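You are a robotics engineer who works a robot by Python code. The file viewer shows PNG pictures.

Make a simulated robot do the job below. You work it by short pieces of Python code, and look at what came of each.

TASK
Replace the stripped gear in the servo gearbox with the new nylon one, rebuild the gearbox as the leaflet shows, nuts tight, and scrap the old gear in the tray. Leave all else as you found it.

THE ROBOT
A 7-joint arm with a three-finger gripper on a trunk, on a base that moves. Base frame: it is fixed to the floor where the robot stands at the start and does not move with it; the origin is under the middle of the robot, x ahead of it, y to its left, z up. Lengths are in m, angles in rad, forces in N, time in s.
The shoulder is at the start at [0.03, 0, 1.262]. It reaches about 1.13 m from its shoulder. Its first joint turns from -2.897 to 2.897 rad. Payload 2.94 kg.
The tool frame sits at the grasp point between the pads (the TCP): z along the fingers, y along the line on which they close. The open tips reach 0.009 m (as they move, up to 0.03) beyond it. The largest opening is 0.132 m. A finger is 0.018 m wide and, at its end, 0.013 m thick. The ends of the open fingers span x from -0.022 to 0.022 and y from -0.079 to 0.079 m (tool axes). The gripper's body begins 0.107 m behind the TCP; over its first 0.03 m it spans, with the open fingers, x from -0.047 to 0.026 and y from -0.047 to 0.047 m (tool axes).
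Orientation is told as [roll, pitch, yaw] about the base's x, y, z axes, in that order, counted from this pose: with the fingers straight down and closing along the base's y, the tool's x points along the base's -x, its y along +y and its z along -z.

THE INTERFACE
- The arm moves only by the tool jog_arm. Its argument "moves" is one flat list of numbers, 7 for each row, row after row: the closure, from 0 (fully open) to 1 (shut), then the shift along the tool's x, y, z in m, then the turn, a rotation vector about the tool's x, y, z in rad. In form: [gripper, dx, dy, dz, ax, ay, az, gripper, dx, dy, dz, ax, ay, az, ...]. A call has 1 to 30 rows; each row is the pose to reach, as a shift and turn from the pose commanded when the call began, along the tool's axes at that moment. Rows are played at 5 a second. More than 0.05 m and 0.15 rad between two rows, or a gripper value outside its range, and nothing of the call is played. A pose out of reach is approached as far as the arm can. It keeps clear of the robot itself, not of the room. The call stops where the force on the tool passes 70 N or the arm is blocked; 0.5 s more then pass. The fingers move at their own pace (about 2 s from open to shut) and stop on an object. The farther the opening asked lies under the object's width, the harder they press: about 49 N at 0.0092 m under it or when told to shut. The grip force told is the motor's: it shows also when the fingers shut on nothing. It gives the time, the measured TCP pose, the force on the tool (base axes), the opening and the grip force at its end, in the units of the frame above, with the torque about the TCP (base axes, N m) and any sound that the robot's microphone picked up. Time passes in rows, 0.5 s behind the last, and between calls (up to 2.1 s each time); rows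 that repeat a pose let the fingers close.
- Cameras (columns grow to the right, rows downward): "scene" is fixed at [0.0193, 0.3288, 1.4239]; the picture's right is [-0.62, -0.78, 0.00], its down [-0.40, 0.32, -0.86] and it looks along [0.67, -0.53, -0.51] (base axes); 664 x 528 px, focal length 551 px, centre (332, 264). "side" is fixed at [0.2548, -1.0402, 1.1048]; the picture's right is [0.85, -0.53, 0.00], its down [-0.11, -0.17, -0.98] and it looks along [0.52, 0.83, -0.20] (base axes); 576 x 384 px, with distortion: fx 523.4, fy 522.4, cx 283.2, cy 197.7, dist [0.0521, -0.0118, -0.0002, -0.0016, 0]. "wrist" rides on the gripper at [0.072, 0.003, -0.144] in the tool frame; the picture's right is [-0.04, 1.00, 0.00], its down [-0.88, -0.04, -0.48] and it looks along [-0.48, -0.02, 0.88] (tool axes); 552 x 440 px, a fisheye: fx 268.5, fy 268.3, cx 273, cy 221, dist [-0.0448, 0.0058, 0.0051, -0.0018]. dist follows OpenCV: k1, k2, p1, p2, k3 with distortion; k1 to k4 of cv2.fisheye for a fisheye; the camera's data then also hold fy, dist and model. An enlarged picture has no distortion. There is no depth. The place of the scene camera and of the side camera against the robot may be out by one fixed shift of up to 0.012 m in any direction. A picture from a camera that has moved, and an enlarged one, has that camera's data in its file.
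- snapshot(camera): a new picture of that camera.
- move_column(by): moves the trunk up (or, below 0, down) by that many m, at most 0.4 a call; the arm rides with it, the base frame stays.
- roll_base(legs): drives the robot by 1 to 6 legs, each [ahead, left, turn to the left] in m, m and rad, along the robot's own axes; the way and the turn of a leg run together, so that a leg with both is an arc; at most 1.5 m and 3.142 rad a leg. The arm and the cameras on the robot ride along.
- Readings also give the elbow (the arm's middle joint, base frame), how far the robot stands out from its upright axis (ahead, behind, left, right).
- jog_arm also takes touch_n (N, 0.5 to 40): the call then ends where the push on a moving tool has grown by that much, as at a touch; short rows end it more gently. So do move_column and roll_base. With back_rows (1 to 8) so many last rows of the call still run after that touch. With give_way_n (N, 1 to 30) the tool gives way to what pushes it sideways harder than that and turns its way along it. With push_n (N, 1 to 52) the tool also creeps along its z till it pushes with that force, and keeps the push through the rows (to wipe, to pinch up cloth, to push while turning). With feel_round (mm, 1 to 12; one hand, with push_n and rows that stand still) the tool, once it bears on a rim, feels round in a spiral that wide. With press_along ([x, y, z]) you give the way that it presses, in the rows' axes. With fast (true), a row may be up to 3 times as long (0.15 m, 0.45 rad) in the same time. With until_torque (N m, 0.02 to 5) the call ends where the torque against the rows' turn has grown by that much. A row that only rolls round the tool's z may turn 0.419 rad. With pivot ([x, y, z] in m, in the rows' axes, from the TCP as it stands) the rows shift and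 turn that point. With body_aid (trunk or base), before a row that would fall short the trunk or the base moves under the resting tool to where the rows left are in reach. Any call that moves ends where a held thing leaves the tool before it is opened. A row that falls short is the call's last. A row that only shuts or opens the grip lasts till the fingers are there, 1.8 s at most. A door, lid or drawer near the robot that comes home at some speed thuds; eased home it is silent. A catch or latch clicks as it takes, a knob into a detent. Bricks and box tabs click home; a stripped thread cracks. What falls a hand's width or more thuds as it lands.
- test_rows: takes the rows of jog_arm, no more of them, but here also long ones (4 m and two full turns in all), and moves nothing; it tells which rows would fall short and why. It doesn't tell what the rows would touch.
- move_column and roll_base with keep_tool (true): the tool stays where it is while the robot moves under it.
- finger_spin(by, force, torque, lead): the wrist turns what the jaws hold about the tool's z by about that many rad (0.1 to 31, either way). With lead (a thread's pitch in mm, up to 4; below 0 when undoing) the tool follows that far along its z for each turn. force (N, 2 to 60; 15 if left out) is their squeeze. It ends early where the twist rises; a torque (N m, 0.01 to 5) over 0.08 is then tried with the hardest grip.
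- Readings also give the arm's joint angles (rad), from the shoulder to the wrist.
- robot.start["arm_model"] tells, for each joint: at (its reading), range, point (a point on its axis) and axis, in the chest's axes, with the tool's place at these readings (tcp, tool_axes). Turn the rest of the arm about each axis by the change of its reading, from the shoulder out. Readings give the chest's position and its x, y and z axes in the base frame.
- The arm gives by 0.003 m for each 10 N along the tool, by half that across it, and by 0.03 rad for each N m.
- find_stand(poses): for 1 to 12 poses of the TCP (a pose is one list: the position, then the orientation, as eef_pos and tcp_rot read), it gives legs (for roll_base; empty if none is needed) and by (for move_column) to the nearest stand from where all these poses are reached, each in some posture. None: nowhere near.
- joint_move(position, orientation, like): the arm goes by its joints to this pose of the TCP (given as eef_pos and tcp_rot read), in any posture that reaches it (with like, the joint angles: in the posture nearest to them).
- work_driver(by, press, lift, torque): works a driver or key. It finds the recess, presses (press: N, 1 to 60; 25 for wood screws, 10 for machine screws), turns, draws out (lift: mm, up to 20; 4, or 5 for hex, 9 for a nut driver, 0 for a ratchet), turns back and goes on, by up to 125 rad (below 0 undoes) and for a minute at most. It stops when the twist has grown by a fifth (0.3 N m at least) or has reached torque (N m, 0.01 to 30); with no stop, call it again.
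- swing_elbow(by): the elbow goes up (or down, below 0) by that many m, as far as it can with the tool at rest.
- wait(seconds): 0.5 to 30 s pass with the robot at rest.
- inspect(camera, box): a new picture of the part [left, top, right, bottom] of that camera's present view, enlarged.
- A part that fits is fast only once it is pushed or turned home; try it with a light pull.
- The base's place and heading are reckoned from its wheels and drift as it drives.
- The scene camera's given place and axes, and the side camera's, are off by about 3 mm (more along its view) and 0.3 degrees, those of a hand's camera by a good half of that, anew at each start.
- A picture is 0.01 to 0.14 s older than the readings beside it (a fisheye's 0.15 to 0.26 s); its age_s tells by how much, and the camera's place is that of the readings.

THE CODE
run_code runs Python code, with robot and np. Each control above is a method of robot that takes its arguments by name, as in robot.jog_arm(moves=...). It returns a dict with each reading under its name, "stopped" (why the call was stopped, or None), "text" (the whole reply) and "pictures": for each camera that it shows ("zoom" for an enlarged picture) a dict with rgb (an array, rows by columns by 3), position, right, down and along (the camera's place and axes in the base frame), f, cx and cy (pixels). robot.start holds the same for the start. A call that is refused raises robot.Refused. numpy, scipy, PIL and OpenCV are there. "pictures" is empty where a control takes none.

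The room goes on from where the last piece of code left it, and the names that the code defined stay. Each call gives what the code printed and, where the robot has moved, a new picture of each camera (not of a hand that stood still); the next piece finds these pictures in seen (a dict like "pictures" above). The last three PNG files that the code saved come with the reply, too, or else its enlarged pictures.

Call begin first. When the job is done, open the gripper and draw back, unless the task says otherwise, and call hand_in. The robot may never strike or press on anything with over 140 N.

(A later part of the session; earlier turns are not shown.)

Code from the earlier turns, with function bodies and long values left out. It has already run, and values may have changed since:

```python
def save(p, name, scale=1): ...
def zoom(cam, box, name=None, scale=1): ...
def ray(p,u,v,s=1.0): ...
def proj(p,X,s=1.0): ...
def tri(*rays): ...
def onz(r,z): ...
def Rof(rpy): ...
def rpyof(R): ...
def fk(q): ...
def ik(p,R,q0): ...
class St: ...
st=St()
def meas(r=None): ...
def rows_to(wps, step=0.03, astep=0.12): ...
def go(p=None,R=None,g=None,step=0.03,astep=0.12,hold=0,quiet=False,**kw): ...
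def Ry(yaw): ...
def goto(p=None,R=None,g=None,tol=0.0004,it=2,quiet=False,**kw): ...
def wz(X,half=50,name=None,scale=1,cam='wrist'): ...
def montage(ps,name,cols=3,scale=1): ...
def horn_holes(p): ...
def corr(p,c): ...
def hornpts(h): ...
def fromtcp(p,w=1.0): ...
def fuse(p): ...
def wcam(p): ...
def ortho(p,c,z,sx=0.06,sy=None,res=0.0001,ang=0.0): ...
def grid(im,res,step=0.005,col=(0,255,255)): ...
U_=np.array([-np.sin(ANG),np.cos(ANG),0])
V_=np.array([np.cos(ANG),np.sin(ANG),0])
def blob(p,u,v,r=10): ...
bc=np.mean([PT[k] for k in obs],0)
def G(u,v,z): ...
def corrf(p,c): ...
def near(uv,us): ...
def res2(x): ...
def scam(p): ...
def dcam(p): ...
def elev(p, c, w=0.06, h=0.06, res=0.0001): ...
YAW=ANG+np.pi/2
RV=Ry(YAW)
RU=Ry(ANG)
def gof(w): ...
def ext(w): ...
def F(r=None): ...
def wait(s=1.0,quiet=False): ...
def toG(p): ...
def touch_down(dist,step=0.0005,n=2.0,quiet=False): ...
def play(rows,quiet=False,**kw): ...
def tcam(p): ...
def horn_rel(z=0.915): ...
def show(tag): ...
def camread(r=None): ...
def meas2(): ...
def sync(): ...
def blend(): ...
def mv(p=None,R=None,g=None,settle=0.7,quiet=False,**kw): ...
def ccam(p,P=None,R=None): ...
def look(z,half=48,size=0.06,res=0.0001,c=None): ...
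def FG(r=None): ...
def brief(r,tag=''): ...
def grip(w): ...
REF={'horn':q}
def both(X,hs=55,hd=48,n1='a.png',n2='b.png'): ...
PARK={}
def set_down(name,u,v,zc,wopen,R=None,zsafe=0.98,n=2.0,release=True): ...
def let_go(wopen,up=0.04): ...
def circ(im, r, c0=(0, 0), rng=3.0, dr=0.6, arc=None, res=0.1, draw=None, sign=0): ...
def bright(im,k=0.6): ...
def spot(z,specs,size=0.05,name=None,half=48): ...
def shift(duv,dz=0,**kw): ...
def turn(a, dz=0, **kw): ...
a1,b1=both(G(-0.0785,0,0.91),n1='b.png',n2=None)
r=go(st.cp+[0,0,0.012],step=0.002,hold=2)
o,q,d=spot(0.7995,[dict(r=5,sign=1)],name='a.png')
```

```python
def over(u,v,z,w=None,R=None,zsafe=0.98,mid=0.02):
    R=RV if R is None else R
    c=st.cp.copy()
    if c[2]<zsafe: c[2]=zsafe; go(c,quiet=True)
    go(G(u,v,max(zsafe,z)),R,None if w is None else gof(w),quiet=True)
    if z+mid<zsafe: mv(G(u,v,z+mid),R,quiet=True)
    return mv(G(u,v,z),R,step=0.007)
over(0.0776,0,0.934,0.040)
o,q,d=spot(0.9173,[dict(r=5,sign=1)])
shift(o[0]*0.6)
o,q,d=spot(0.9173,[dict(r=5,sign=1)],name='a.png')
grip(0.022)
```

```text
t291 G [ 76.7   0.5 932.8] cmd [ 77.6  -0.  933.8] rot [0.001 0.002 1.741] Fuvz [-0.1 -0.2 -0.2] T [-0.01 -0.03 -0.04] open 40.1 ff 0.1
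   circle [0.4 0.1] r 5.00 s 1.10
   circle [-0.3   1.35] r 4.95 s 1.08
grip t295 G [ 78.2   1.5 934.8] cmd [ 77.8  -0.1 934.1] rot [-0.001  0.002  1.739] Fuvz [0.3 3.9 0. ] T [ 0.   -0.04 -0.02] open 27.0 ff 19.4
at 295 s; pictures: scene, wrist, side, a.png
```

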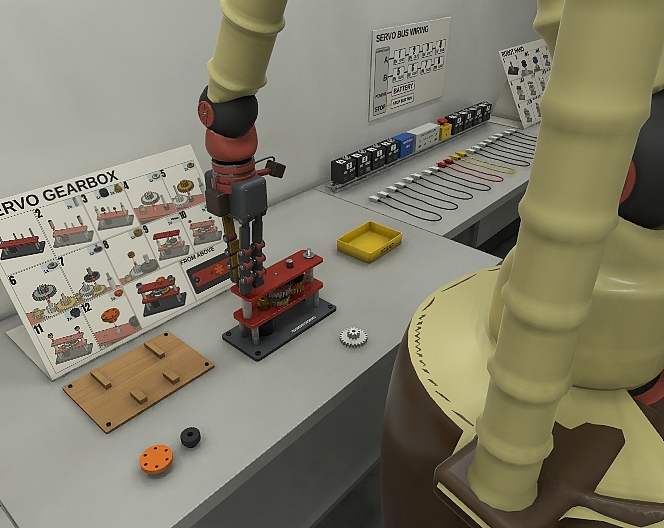

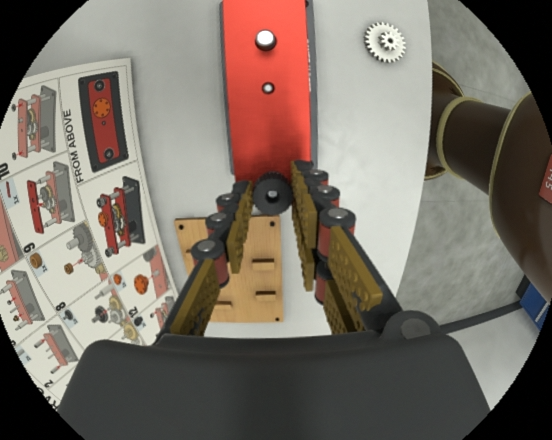

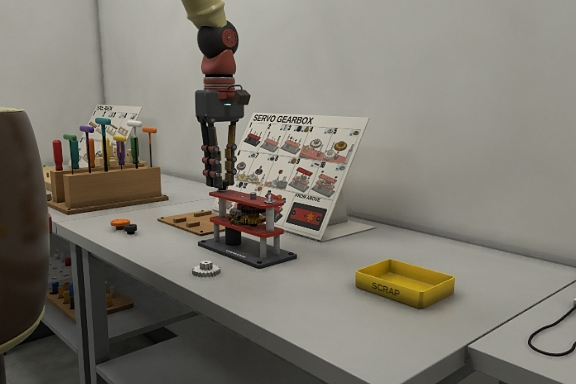

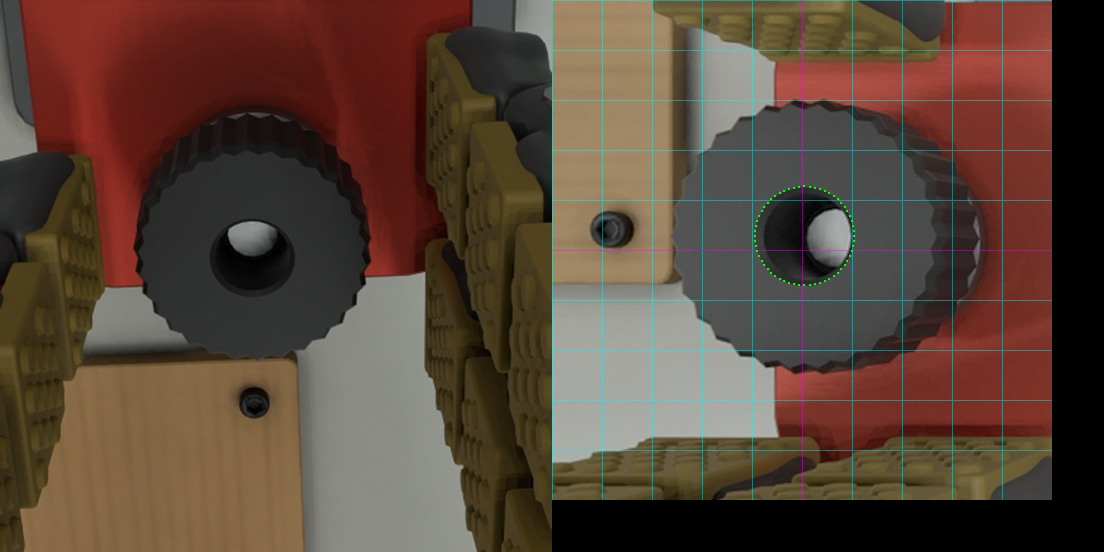

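```python
def null(n=2,k=0.00013):
    for i in range(n):
        f=FG()
        if np.hypot(f[0],f[1])<1.0: break
        go(st.cp+(U_*f[0]+V_*f[1])*k,quiet=True); r=wait(0.8,True); brief(r,'null')
null()
STUD={'L':toG(st.cp)[:2],'R':np.array([-0.0785,0.0005])}
r=robot.finger_spin(by=-31,force=15,lead=-1.25); st.r=r; brief(r)
sync(); st.g=gof(0.018) if r['finger_force']>5 else gof(r['opening'])
a1,b1=both(G(0.0776,0,0.91),n1='b.png',n2='a.png')
```

```text
null t296 G [ 78.2   1.6 934.8] cmd [ 77.8   0.4 934.1] rot [-0.001  0.003  1.739] Fuvz [-0.6  2.8  1.3] T [ 0.01 -0.09 -0.03] open 27.0 ff 19.2
null t298 G [ 78.2   1.6 934.8] cmd [ 77.8   0.8 934.1] rot [0.001 0.002 1.741] Fuvz [1.7 1.5 1.6] T [ 0.04 -0.05 -0.01] open 27.0 ff 19.8
 t369 G [ 78.8   1.1 936.6] cmd [ 77.8   0.8 934.1] rot [-0.01  -0.011  2.791] Fuvz [0.4 0.  0.7] T [-0.03 -0.01  0.02] open 40.8 ff 0.0
    >> fingers rolled: -16.755
    >> strokes: 6
at 369 s; pictures: scene, wrist, side, b.png, a.png
```

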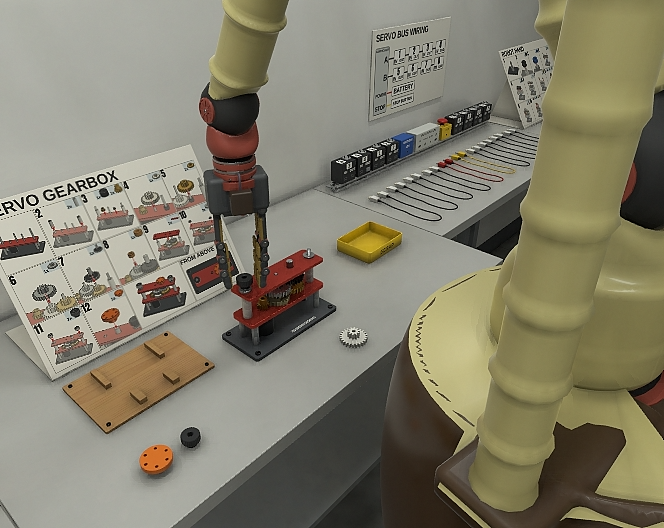

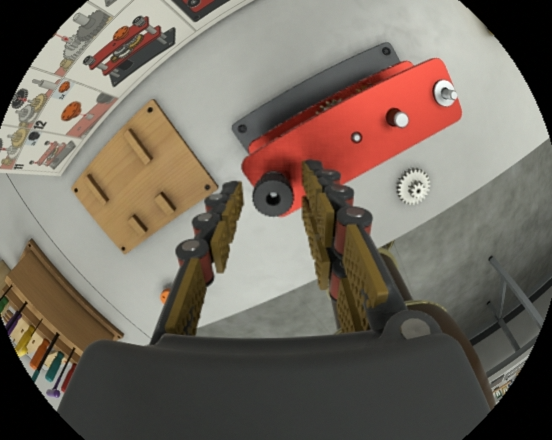

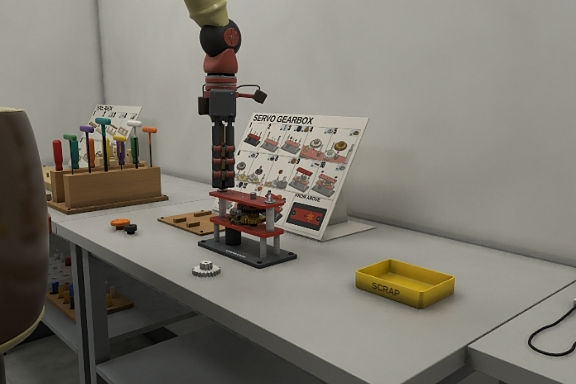

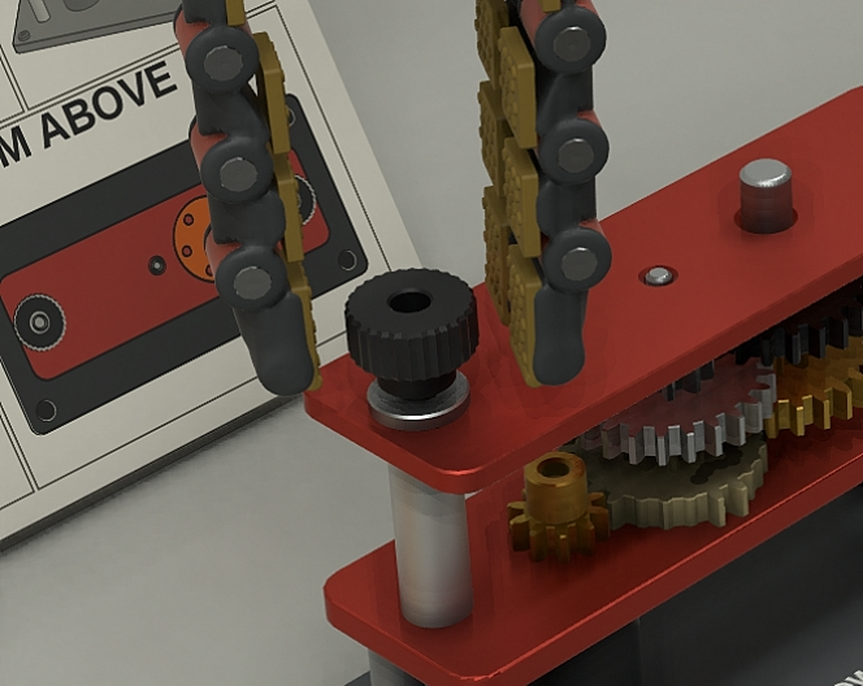

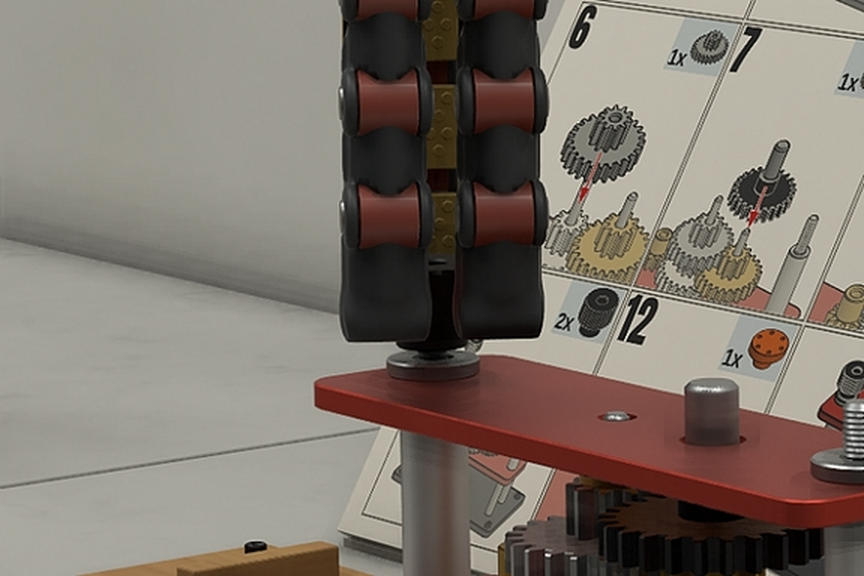

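```python
mv(G(0.0778,0.0007,0.9375),RV,astep=0.1)
r=robot.finger_spin(by=-20,force=15,lead=-1.25); st.r=r; brief(r)
sync(); st.g=gof(0.018) if r['finger_force']>5 else gof(r['opening'])
if r['finger_force']>5:
    r=go(st.cp+[0,0,0.012],step=0.002,hold=2)
a1,b1=both(G(0.0776,0,0.91),n1='b.png',n2=None)
```

```text
t372 G [ 77.7   1.1 939.1] cmd [ 77.5   0.6 938.1] rot [-0.001  0.002  1.741] Fuvz [ 0.  -0.1 -0.1] T [ 0.03 -0.02 -0.02] open 40.8 ff 0.1
 t416 G [ 78.3   1.6 946.6] cmd [ 77.5   0.6 938.1] rot [ 0.004 -0.011  2.793] Fuvz [1.  0.4 0.4] T [ 0.   -0.01  0.02] open 26.7 ff 48.6
    >> fingers rolled: -10.472
    >> strokes: 4
    >> stopped: it has come off its thread and is still held
 t418 G [ 76.7   0.6 958.3] cmd [ 78.1   1.5 957.9] rot [ 0.004 -0.011  2.793] Fuvz [-0.1 -0.2  0.2] T [ 0.   -0.03  0.02] open 26.7 ff 48.8
at 417 s; pictures: scene, wrist, side, b.png
```

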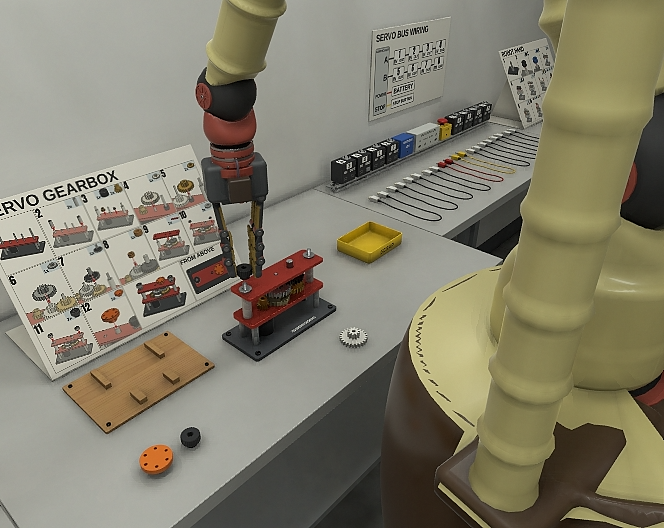

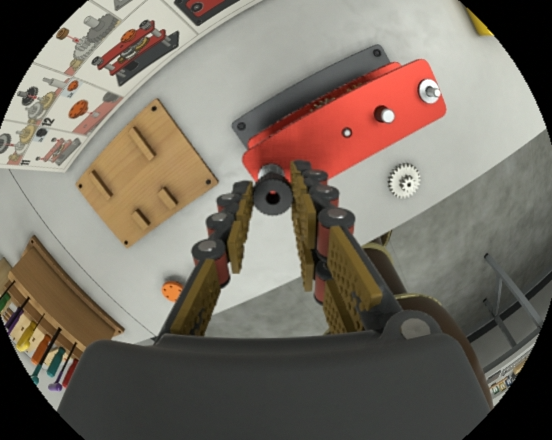

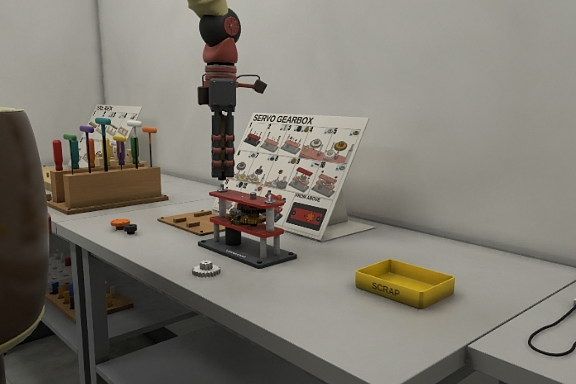

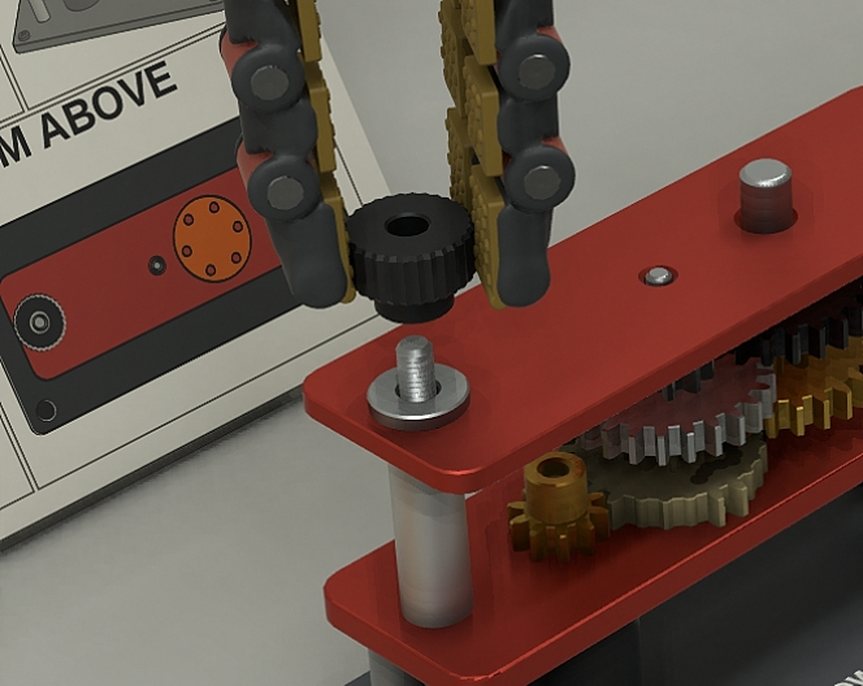

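```python
set_down('nutL',0.235,-0.11,0.8165,0.040)
over(0.0778,0.0005,0.929,0.031)
o,q,d=spot(0.8968,[dict(r=11,arc=[(-100,100)])],name='a.png')
```

```text
down t427 G [ 234.7 -110.6  818.1] cmd [ 234.4 -110.3  818.1] rot [-0.001  0.002  1.741] Fuvz [-0.5  0.1  1.3] T [ 0.06  0.   -0.01] open 26.7 ff 48.7
open t429 G [ 234.7 -110.2  818.4] cmd [ 234.4 -110.3  818.1] rot [0.001 0.004 1.741] Fuvz [ 0.1 -0.1 -0.2] T [-0.02 -0.03 -0.01] open 40.4 ff 0.1
 t438 G [ 78.5   1.1 929.9] cmd [ 77.9   0.5 929.1] rot [-0.001  0.     1.741] Fuvz [ 0.3 -0.2 -0. ] T [0.03 0.   0.01] open 30.3 ff 0.1
   circle [-0.65  0.45] r 10.50 s 1.42
at 438 s; pictures: scene, wrist, side, a.png
```

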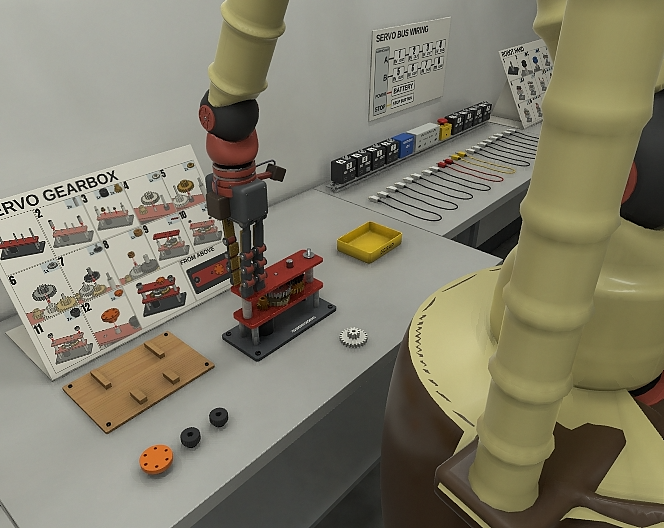

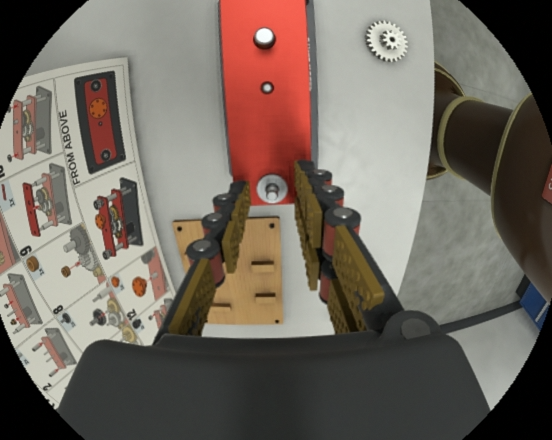

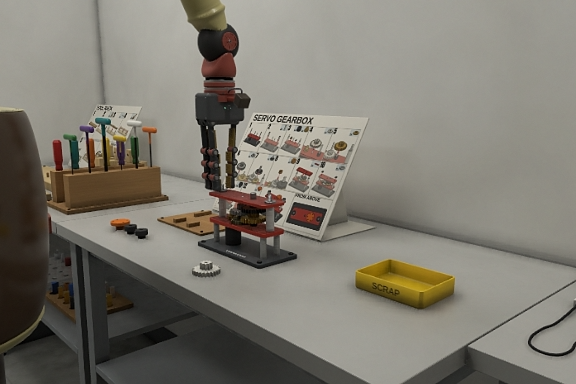

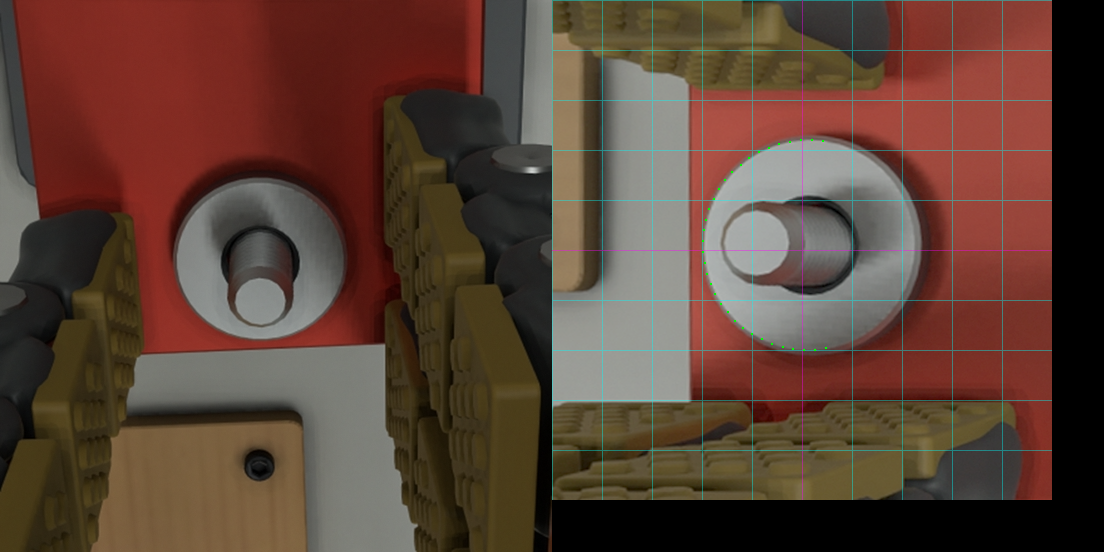

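```python
r=touch_down(0.009,n=2.5); wait(0.7)
if F()[2]<1.5: go(st.cp-[0,0,0.0005],hold=2)
grip(0.017)
zt=st.cp[2]
r=go(st.cp+[0,0,0.004],step=0.001,hold=2)
a1,b1=both(G(0.0776,0,0.90),n1='b.png',n2='c.png')
o,q,d=spot(st.cp[2]-0.0265,[dict(r=10.6,arc=[(-100,100)])],name='a.png')
```

```text
t441 G [ 78.5   1.5 923.6] cmd [ 77.9   0.5 923.6] rot [-0.001  0.     1.741] Fuvz [-0.4 -0.2 -0.1] T [ 0.   -0.01  0.02] open 30.3 ff 0.0
    >> stopped in row 13: the force on the tool changed by as much as was asked; the commanded pose now lies on the row's line, as far along as the tool got
wait t442 G [ 78.5   1.4 923.7] cmd [ 77.9   0.5 923.6] rot [-0.003  0.     1.741] Fuvz [-0.2 -0.1 -0.1] T [-0.02 -0.01 -0.03] open 30.3 ff 0.1
 t442 G [ 78.1   1.1 923.4] cmd [ 77.9   0.5 923.1] rot [-0.003  0.     1.743] Fuvz [0.3 0.2 1.3] T [ 0.02 -0.03  0.01] open 30.3 ff 0.0
grip t445 G [ 78.1   0.5 923.8] cmd [ 77.9   0.5 923.1] rot [0.002 0.003 1.741] Fuvz [-0.3  0.5  0.6] T [ 0.02 -0.01 -0.03] open 21.1 ff 17.2
 t447 G [ 78.8   0.6 928.1] cmd [ 77.9   0.5 927.1] rot [0.001 0.001 1.741] Fuvz [ 0.1  0.7 -0.4] T [ 0.01 -0.03 -0.01] open 21.1 ff 17.6
   circle [-0.25  0.05] r 10.55 s 1.37
at 447 s; pictures: scene, wrist, side, b.png, c.png, a.png
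```

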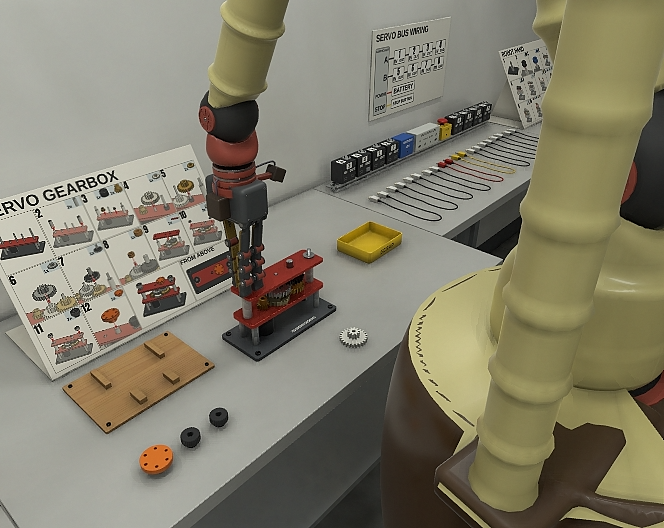

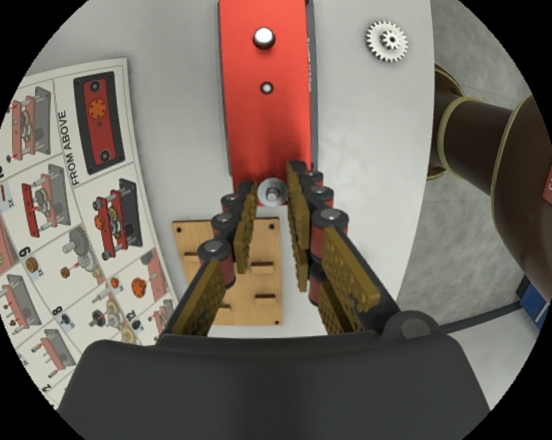

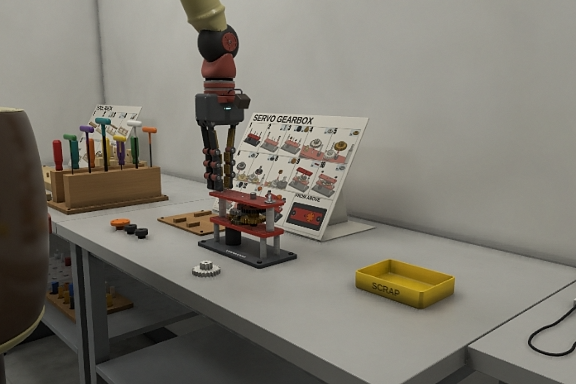

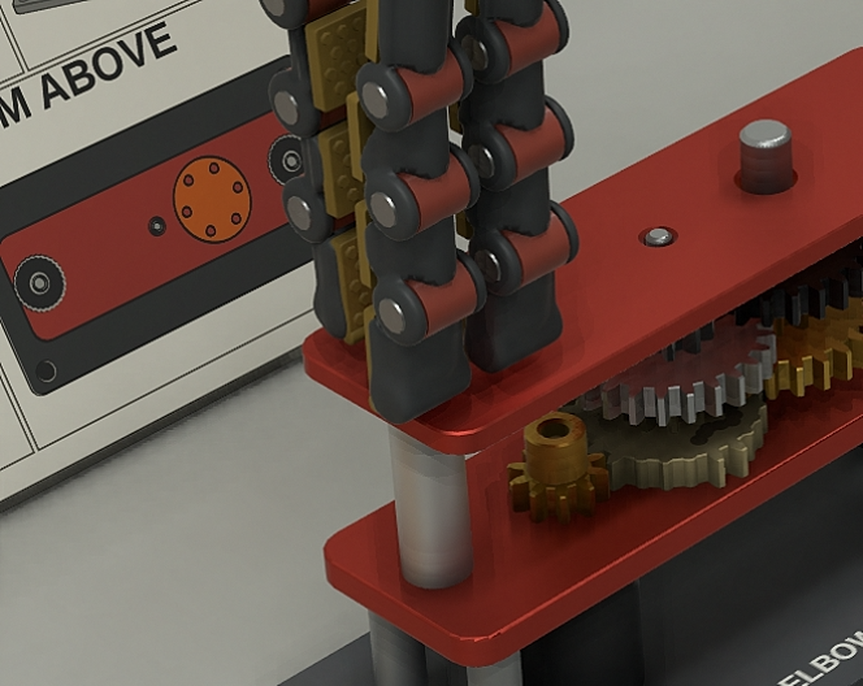

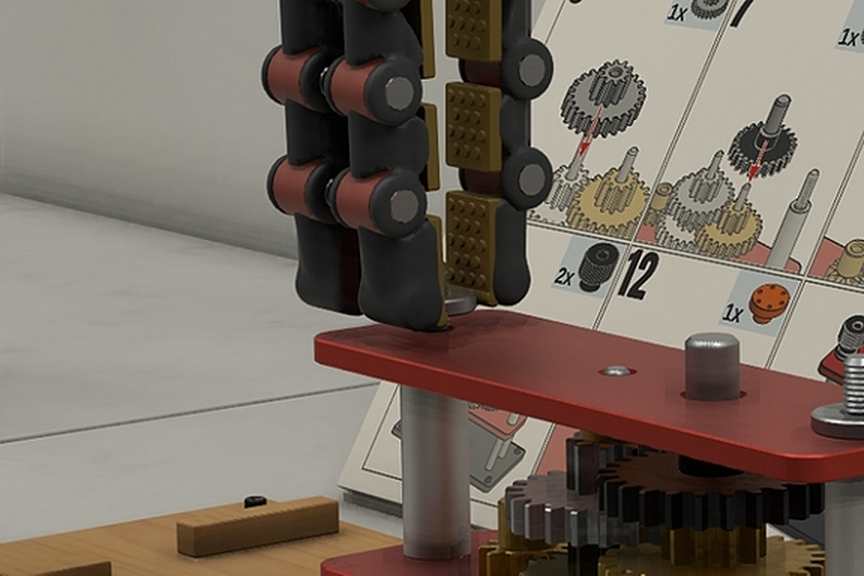

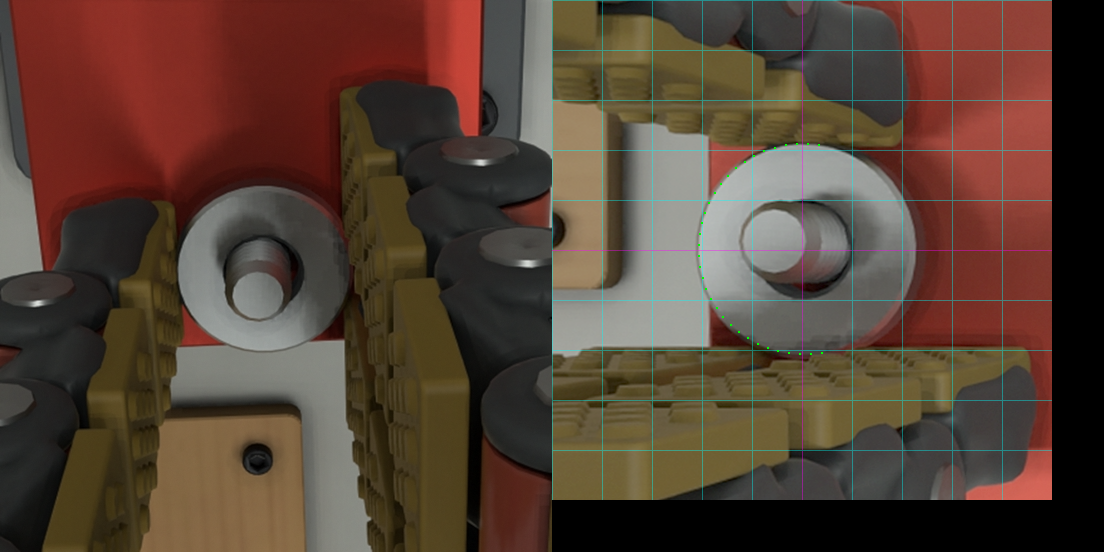

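```python
REF['washer']=q
r=go(st.cp+[0,0,0.018],step=0.002,hold=1)
BG=toG(bc); print(BG)
over(BG[0]+0.030,BG[1]-0.045,0.835,R=RU)
q,im=look(0.793,size=0.06); montage([q['rgb'],grid(im,0.0001)],'a.png',2)
both(G(BG[0]+0.030,BG[1]-0.045,0.80),n1='b.png',n2='c.png');
```

```text
t449 G [ 77.3   0.3 946.2] cmd [ 77.9   0.5 945.1] rot [0.002 0.003 1.741] Fuvz [ 0.7  0.  -0.4] T [0.02 0.   0.  ] open 21.1 ff 17.5
[0.2595 0.0655 0.7828]
 t457 G [290.9  19.7 836.1] cmd [289.6  20.4 835.1] rot [ 0.002 -0.001  0.171] Fuvz [ 0.1 -0.3 -0.1] T [0.03 0.   0.01] open 21.1 ff 17.1
at 457 s; pictures: scene, wrist, side, a.png, b.png, c.png
```

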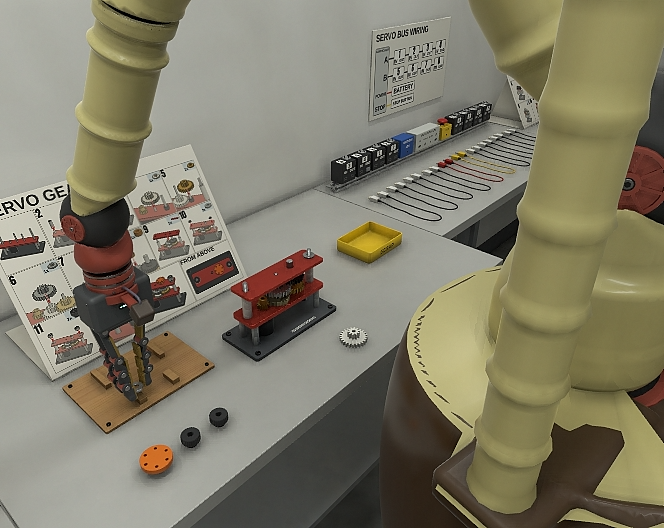

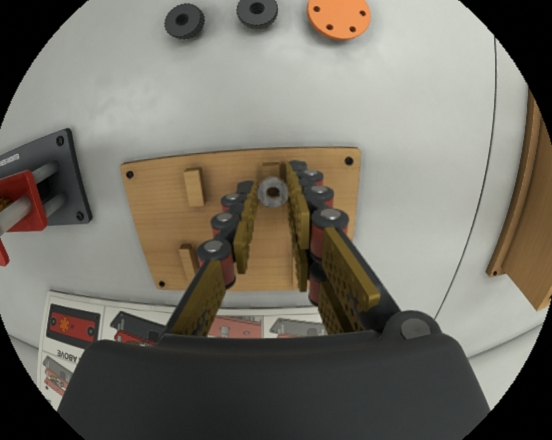

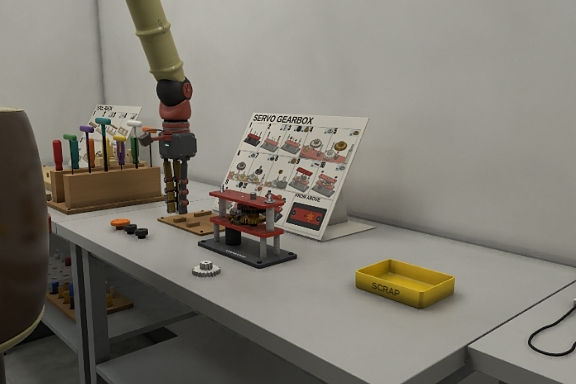

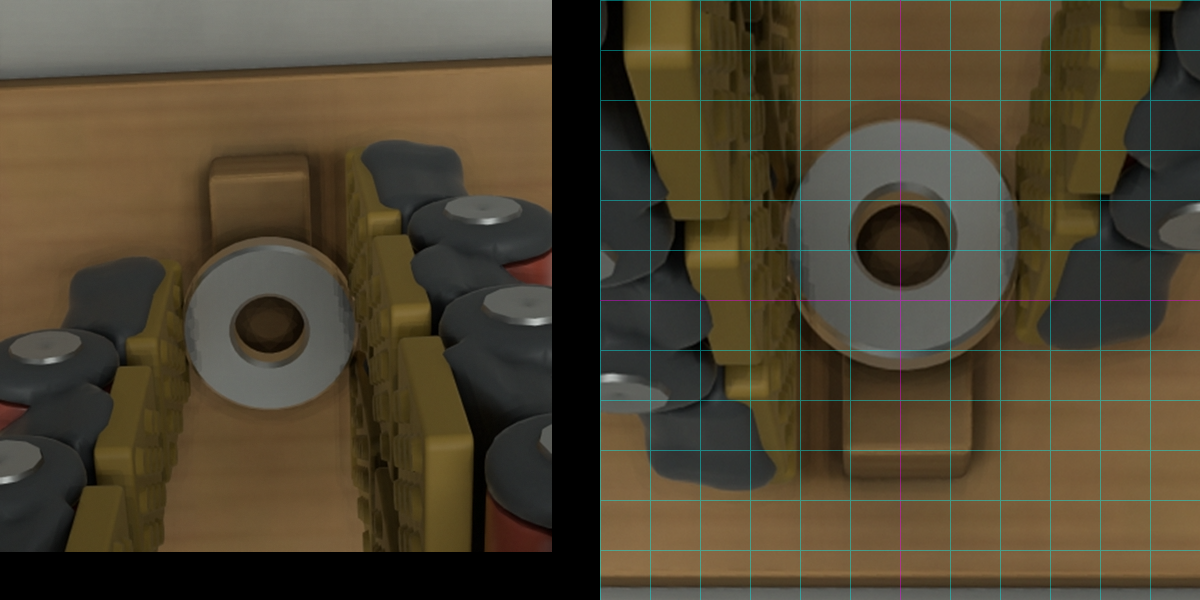

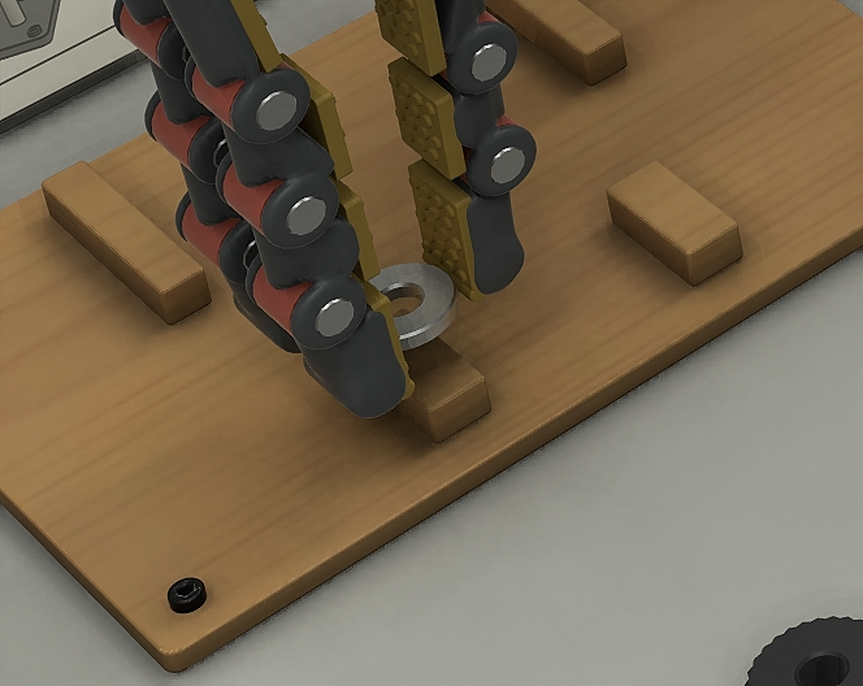

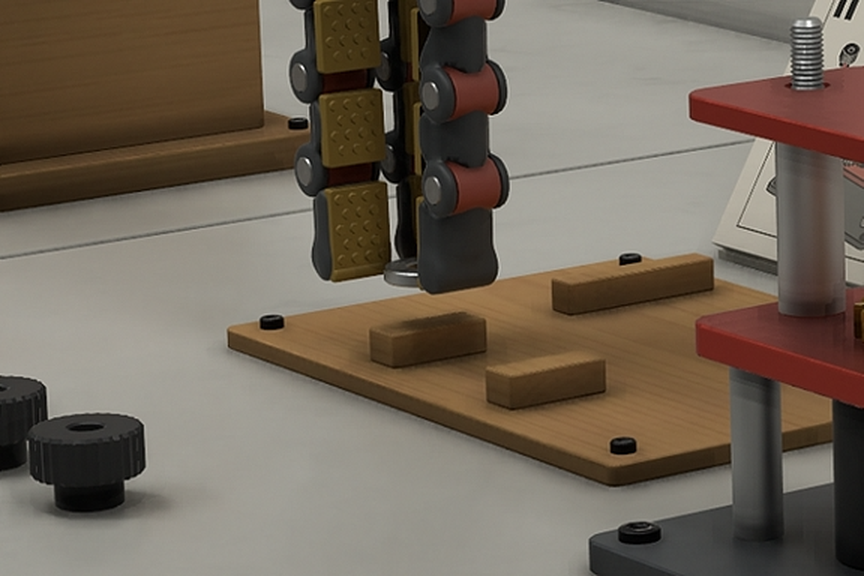

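```python
mv(G(0.2889,0.0205,0.827),RU,step=0.005)
r=touch_down(0.009,n=2.0); wait(0.7)
PARK['washL']=dict(p=st.cp.copy(),R=RU)
if r['stopped']: let_go(0.031,up=0.015)
o,q,d=spot(0.796,[dict(r=10.6)],name='a.png')
both(G(BG[0]+0.030,BG[1]-0.045,0.80),n1='b.png',n2=None);
```

```text
t458 G [289.8  20.9 827.4] cmd [289.   20.5 827.1] rot [ 0.002 -0.001  0.171] Fuvz [-0.3 -0.3 -0.2] T [ 0.02 -0.06  0.  ] open 21.1 ff 17.8
 t460 G [288.6  21.6 824.5] cmd [289.   20.5 824.5] rot [ 0.002 -0.001  0.171] Fuvz [-0.3 -0.1  0. ] T [-0.01 -0.01  0.01] open 21.1 ff 17.2
    >> stopped in row 7: the force on the tool changed by as much as was asked; the commanded pose now lies on the row's line, as far along as the tool got
wait t461 G [289.3  20.9 826. ] cmd [289.   20.5 824.5] rot [ 0.002 -0.001  0.171] Fuvz [-0.  -0.3 -0.1] T [ 0.02 -0.01 -0.02] open 21.1 ff 17.4
open t463 G [289.4  21.4 826.2] cmd [289.   20.5 824.5] rot [0.    0.001 0.171] Fuvz [-0.1  0.   0.1] T [0. 0. 0.] open 31.0 ff 0.1
   circle [0.05 1.  ] r 10.90 s 1.18
at 465 s; pictures: scene, wrist, side, a.png, b.png
```

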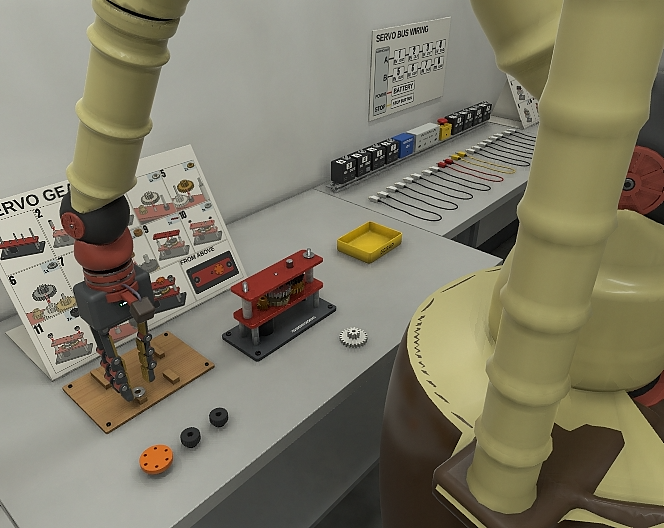

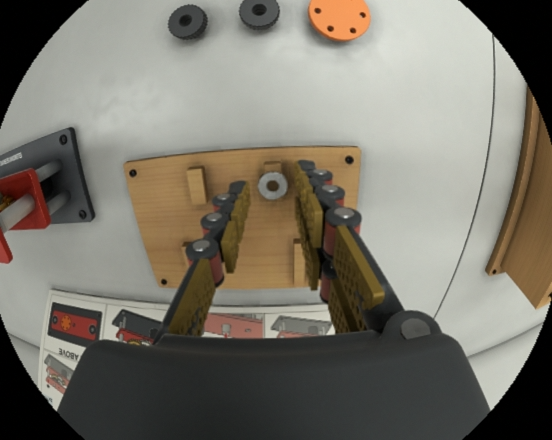

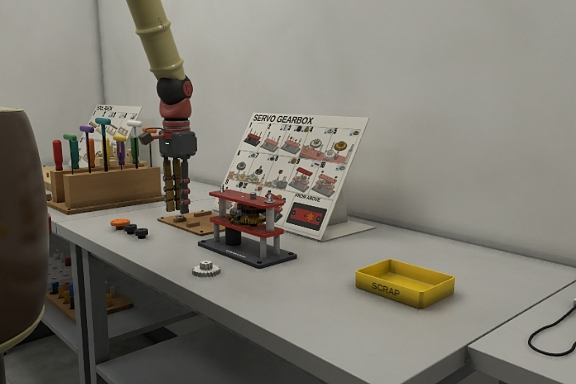

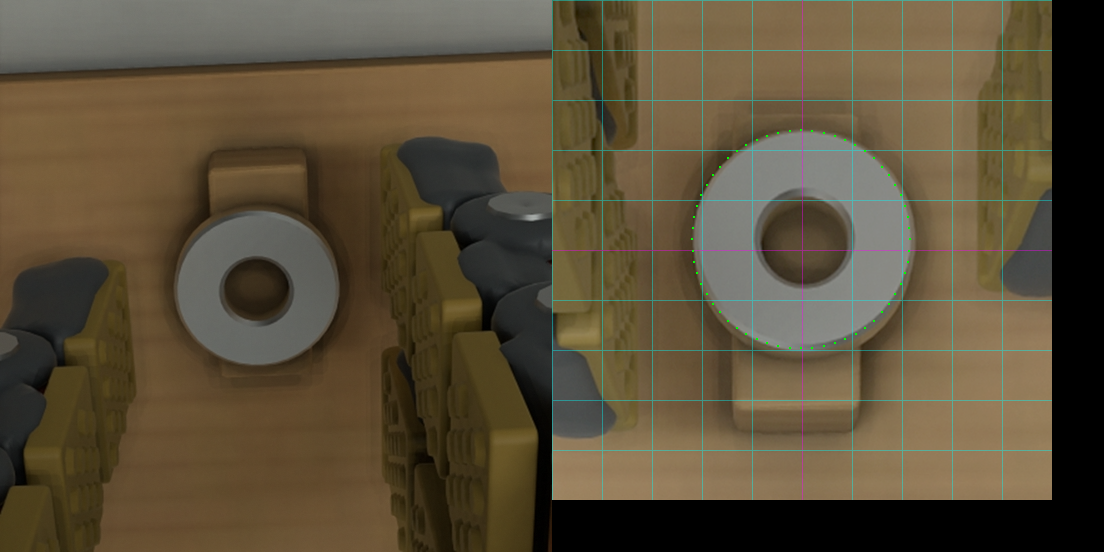

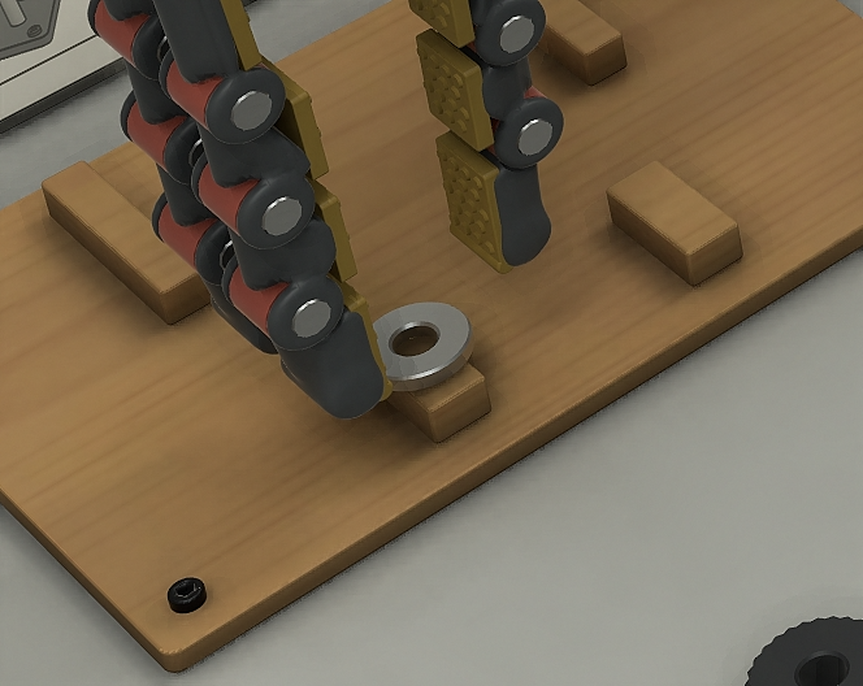

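```python
over(-0.0785,0.0005,0.929,0.031)
o,q,d=spot(0.8968,[dict(r=10.6,arc=[(-100,100)])])
if np.linalg.norm(o[0])>0.9: shift(o[0]*0.7); o,q,d=spot(0.8968,[dict(r=10.6,arc=[(-100,100)])])
r=touch_down(0.009,n=3); wait(0.7)
if F()[2]<1.0: go(st.cp-[0,0,0.0005],hold=2)
grip(0.017)
r=go(st.cp+[0,0,0.004],step=0.001,hold=2)
a1,b1=both(G(-0.0785,0,0.90),n1=None,n2='c.png')
o,q,d=spot(st.cp[2]-0.0265,[dict(r=10.6,arc=[(-100,100)])],name='a.png')
```

```text
t473 G [-80.9   0.1 930.2] cmd [-78.7   0.4 929.1] rot [0.   0.   1.74] Fuvz [-0.3 -0.1 -0. ] T [0.01 0.   0.  ] open 31.0 ff 0.0
   circle [1.9  1.05] r 10.50 s 1.77
   circle [0.35 0.05] r 10.50 s 1.78
 t478 G [-77.7   1.3 923.8] cmd [-77.5   1.1 923.8] rot [0.   0.   1.74] Fuvz [-1.1 -0.2  1.5] T [0.01 0.01 0.  ] open 31.0 ff 0.0
    >> stopped in row 13: the force on the tool changed by as much as was asked; the commanded pose now lies on the row's line, as far along as the tool got
wait t478 G [-77.7   1.3 923.8] cmd [-77.5   1.1 923.8] rot [0.   0.   1.74] Fuvz [-0.3 -0.2  2.1] T [0.02 0.02 0.01] open 31.0 ff 0.0
grip t480 G [-77.5   1.  924.1] cmd [-77.5   1.1 923.8] rot [0.   0.   1.74] Fuvz [0.1 0.3 0.1] T [0.01 0.03 0.  ] open 21.4 ff 15.4
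 t482 G [-78.6   0.8 928.2] cmd [-77.5   1.1 927.8] rot [ 0.002 -0.001  1.74 ] Fuvz [1.  0.  0.3] T [ 0.02  0.   -0.02] open 21.4 ff 15.1
   circle [-1.2   0.05] r 10.50 s 1.70
at 482 s; pictures: scene, wrist, side, c.png, a.png
```

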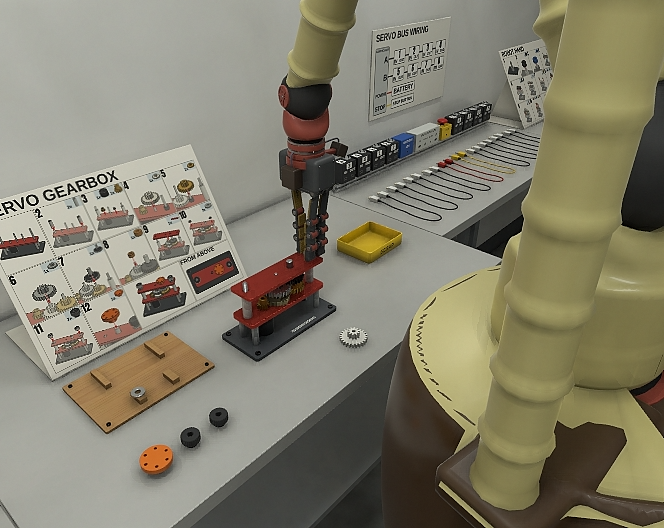

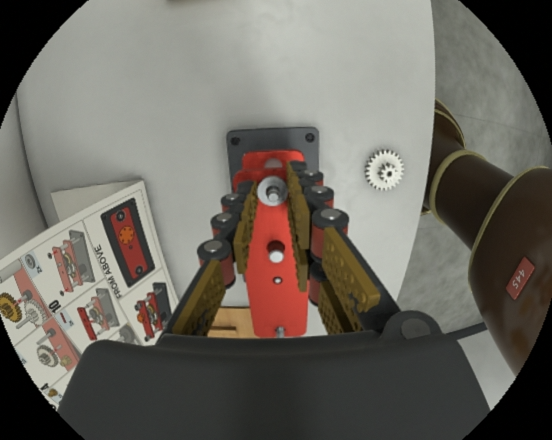

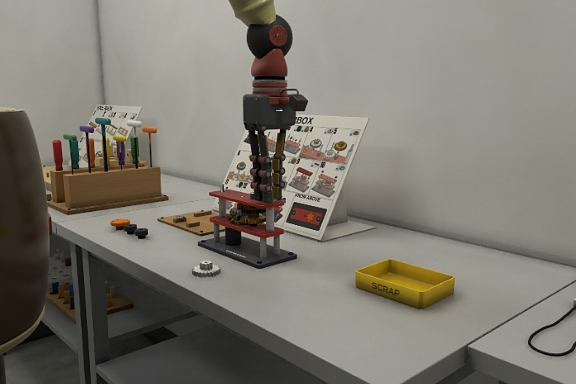

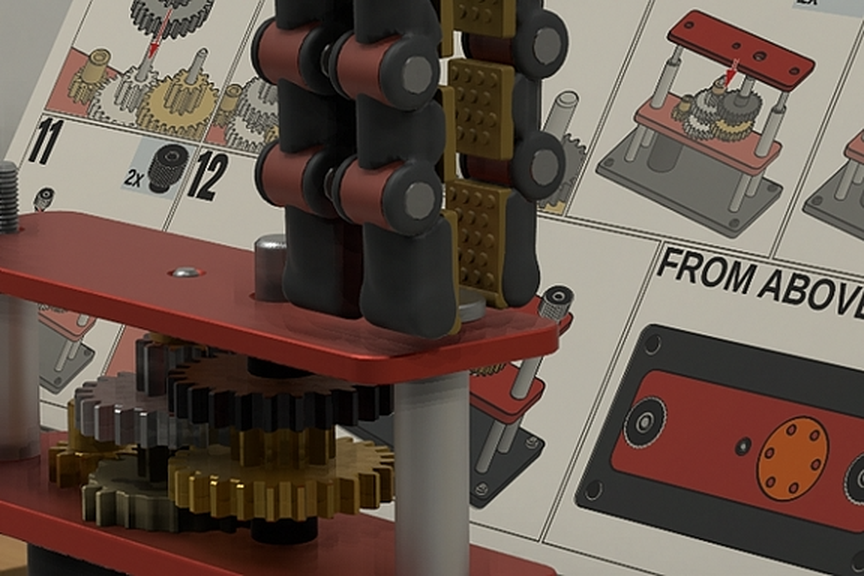

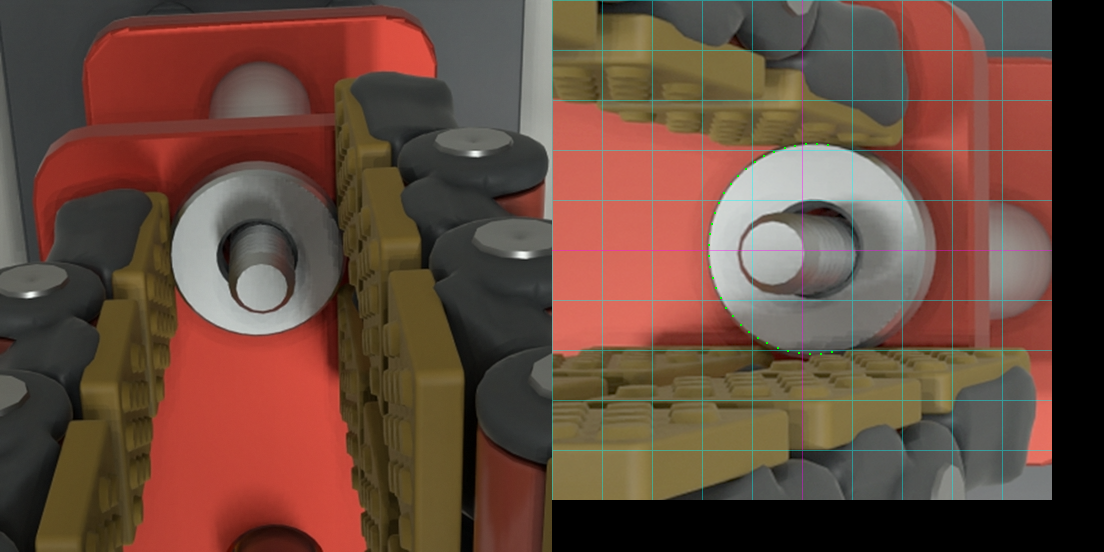

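```python
r=go(st.cp+[0,0,0.018]+U_*0.0004,step=0.002,hold=1)
over(BG[0]-0.0305,BG[1]-0.045,0.829,R=RU)
q,im=look(0.794,size=0.06); montage([q['rgb'],grid(im,0.0001)],'a.png',2)
both(G(BG[0]-0.030,BG[1]-0.045,0.80),n1='b.png',n2='c.png');
```

```text
t484 G [-76.9   2.3 946.2] cmd [-77.1   1.1 945.8] rot [ 0.001 -0.001  1.74 ] Fuvz [ 0.2 -1.  -0.8] T [-0.02 -0.03 -0.03] open 21.4 ff 14.8
 t494 G [228.9  20.5 830.8] cmd [228.9  20.5 829.1] rot [-0.002 -0.002  0.17 ] Fuvz [ 0.3  0.2 -0.4] T [-0.01  0.02 -0.02] open 21.4 ff 15.2
at 494 s; pictures: scene, wrist, side, a.png, b.png, c.png
```

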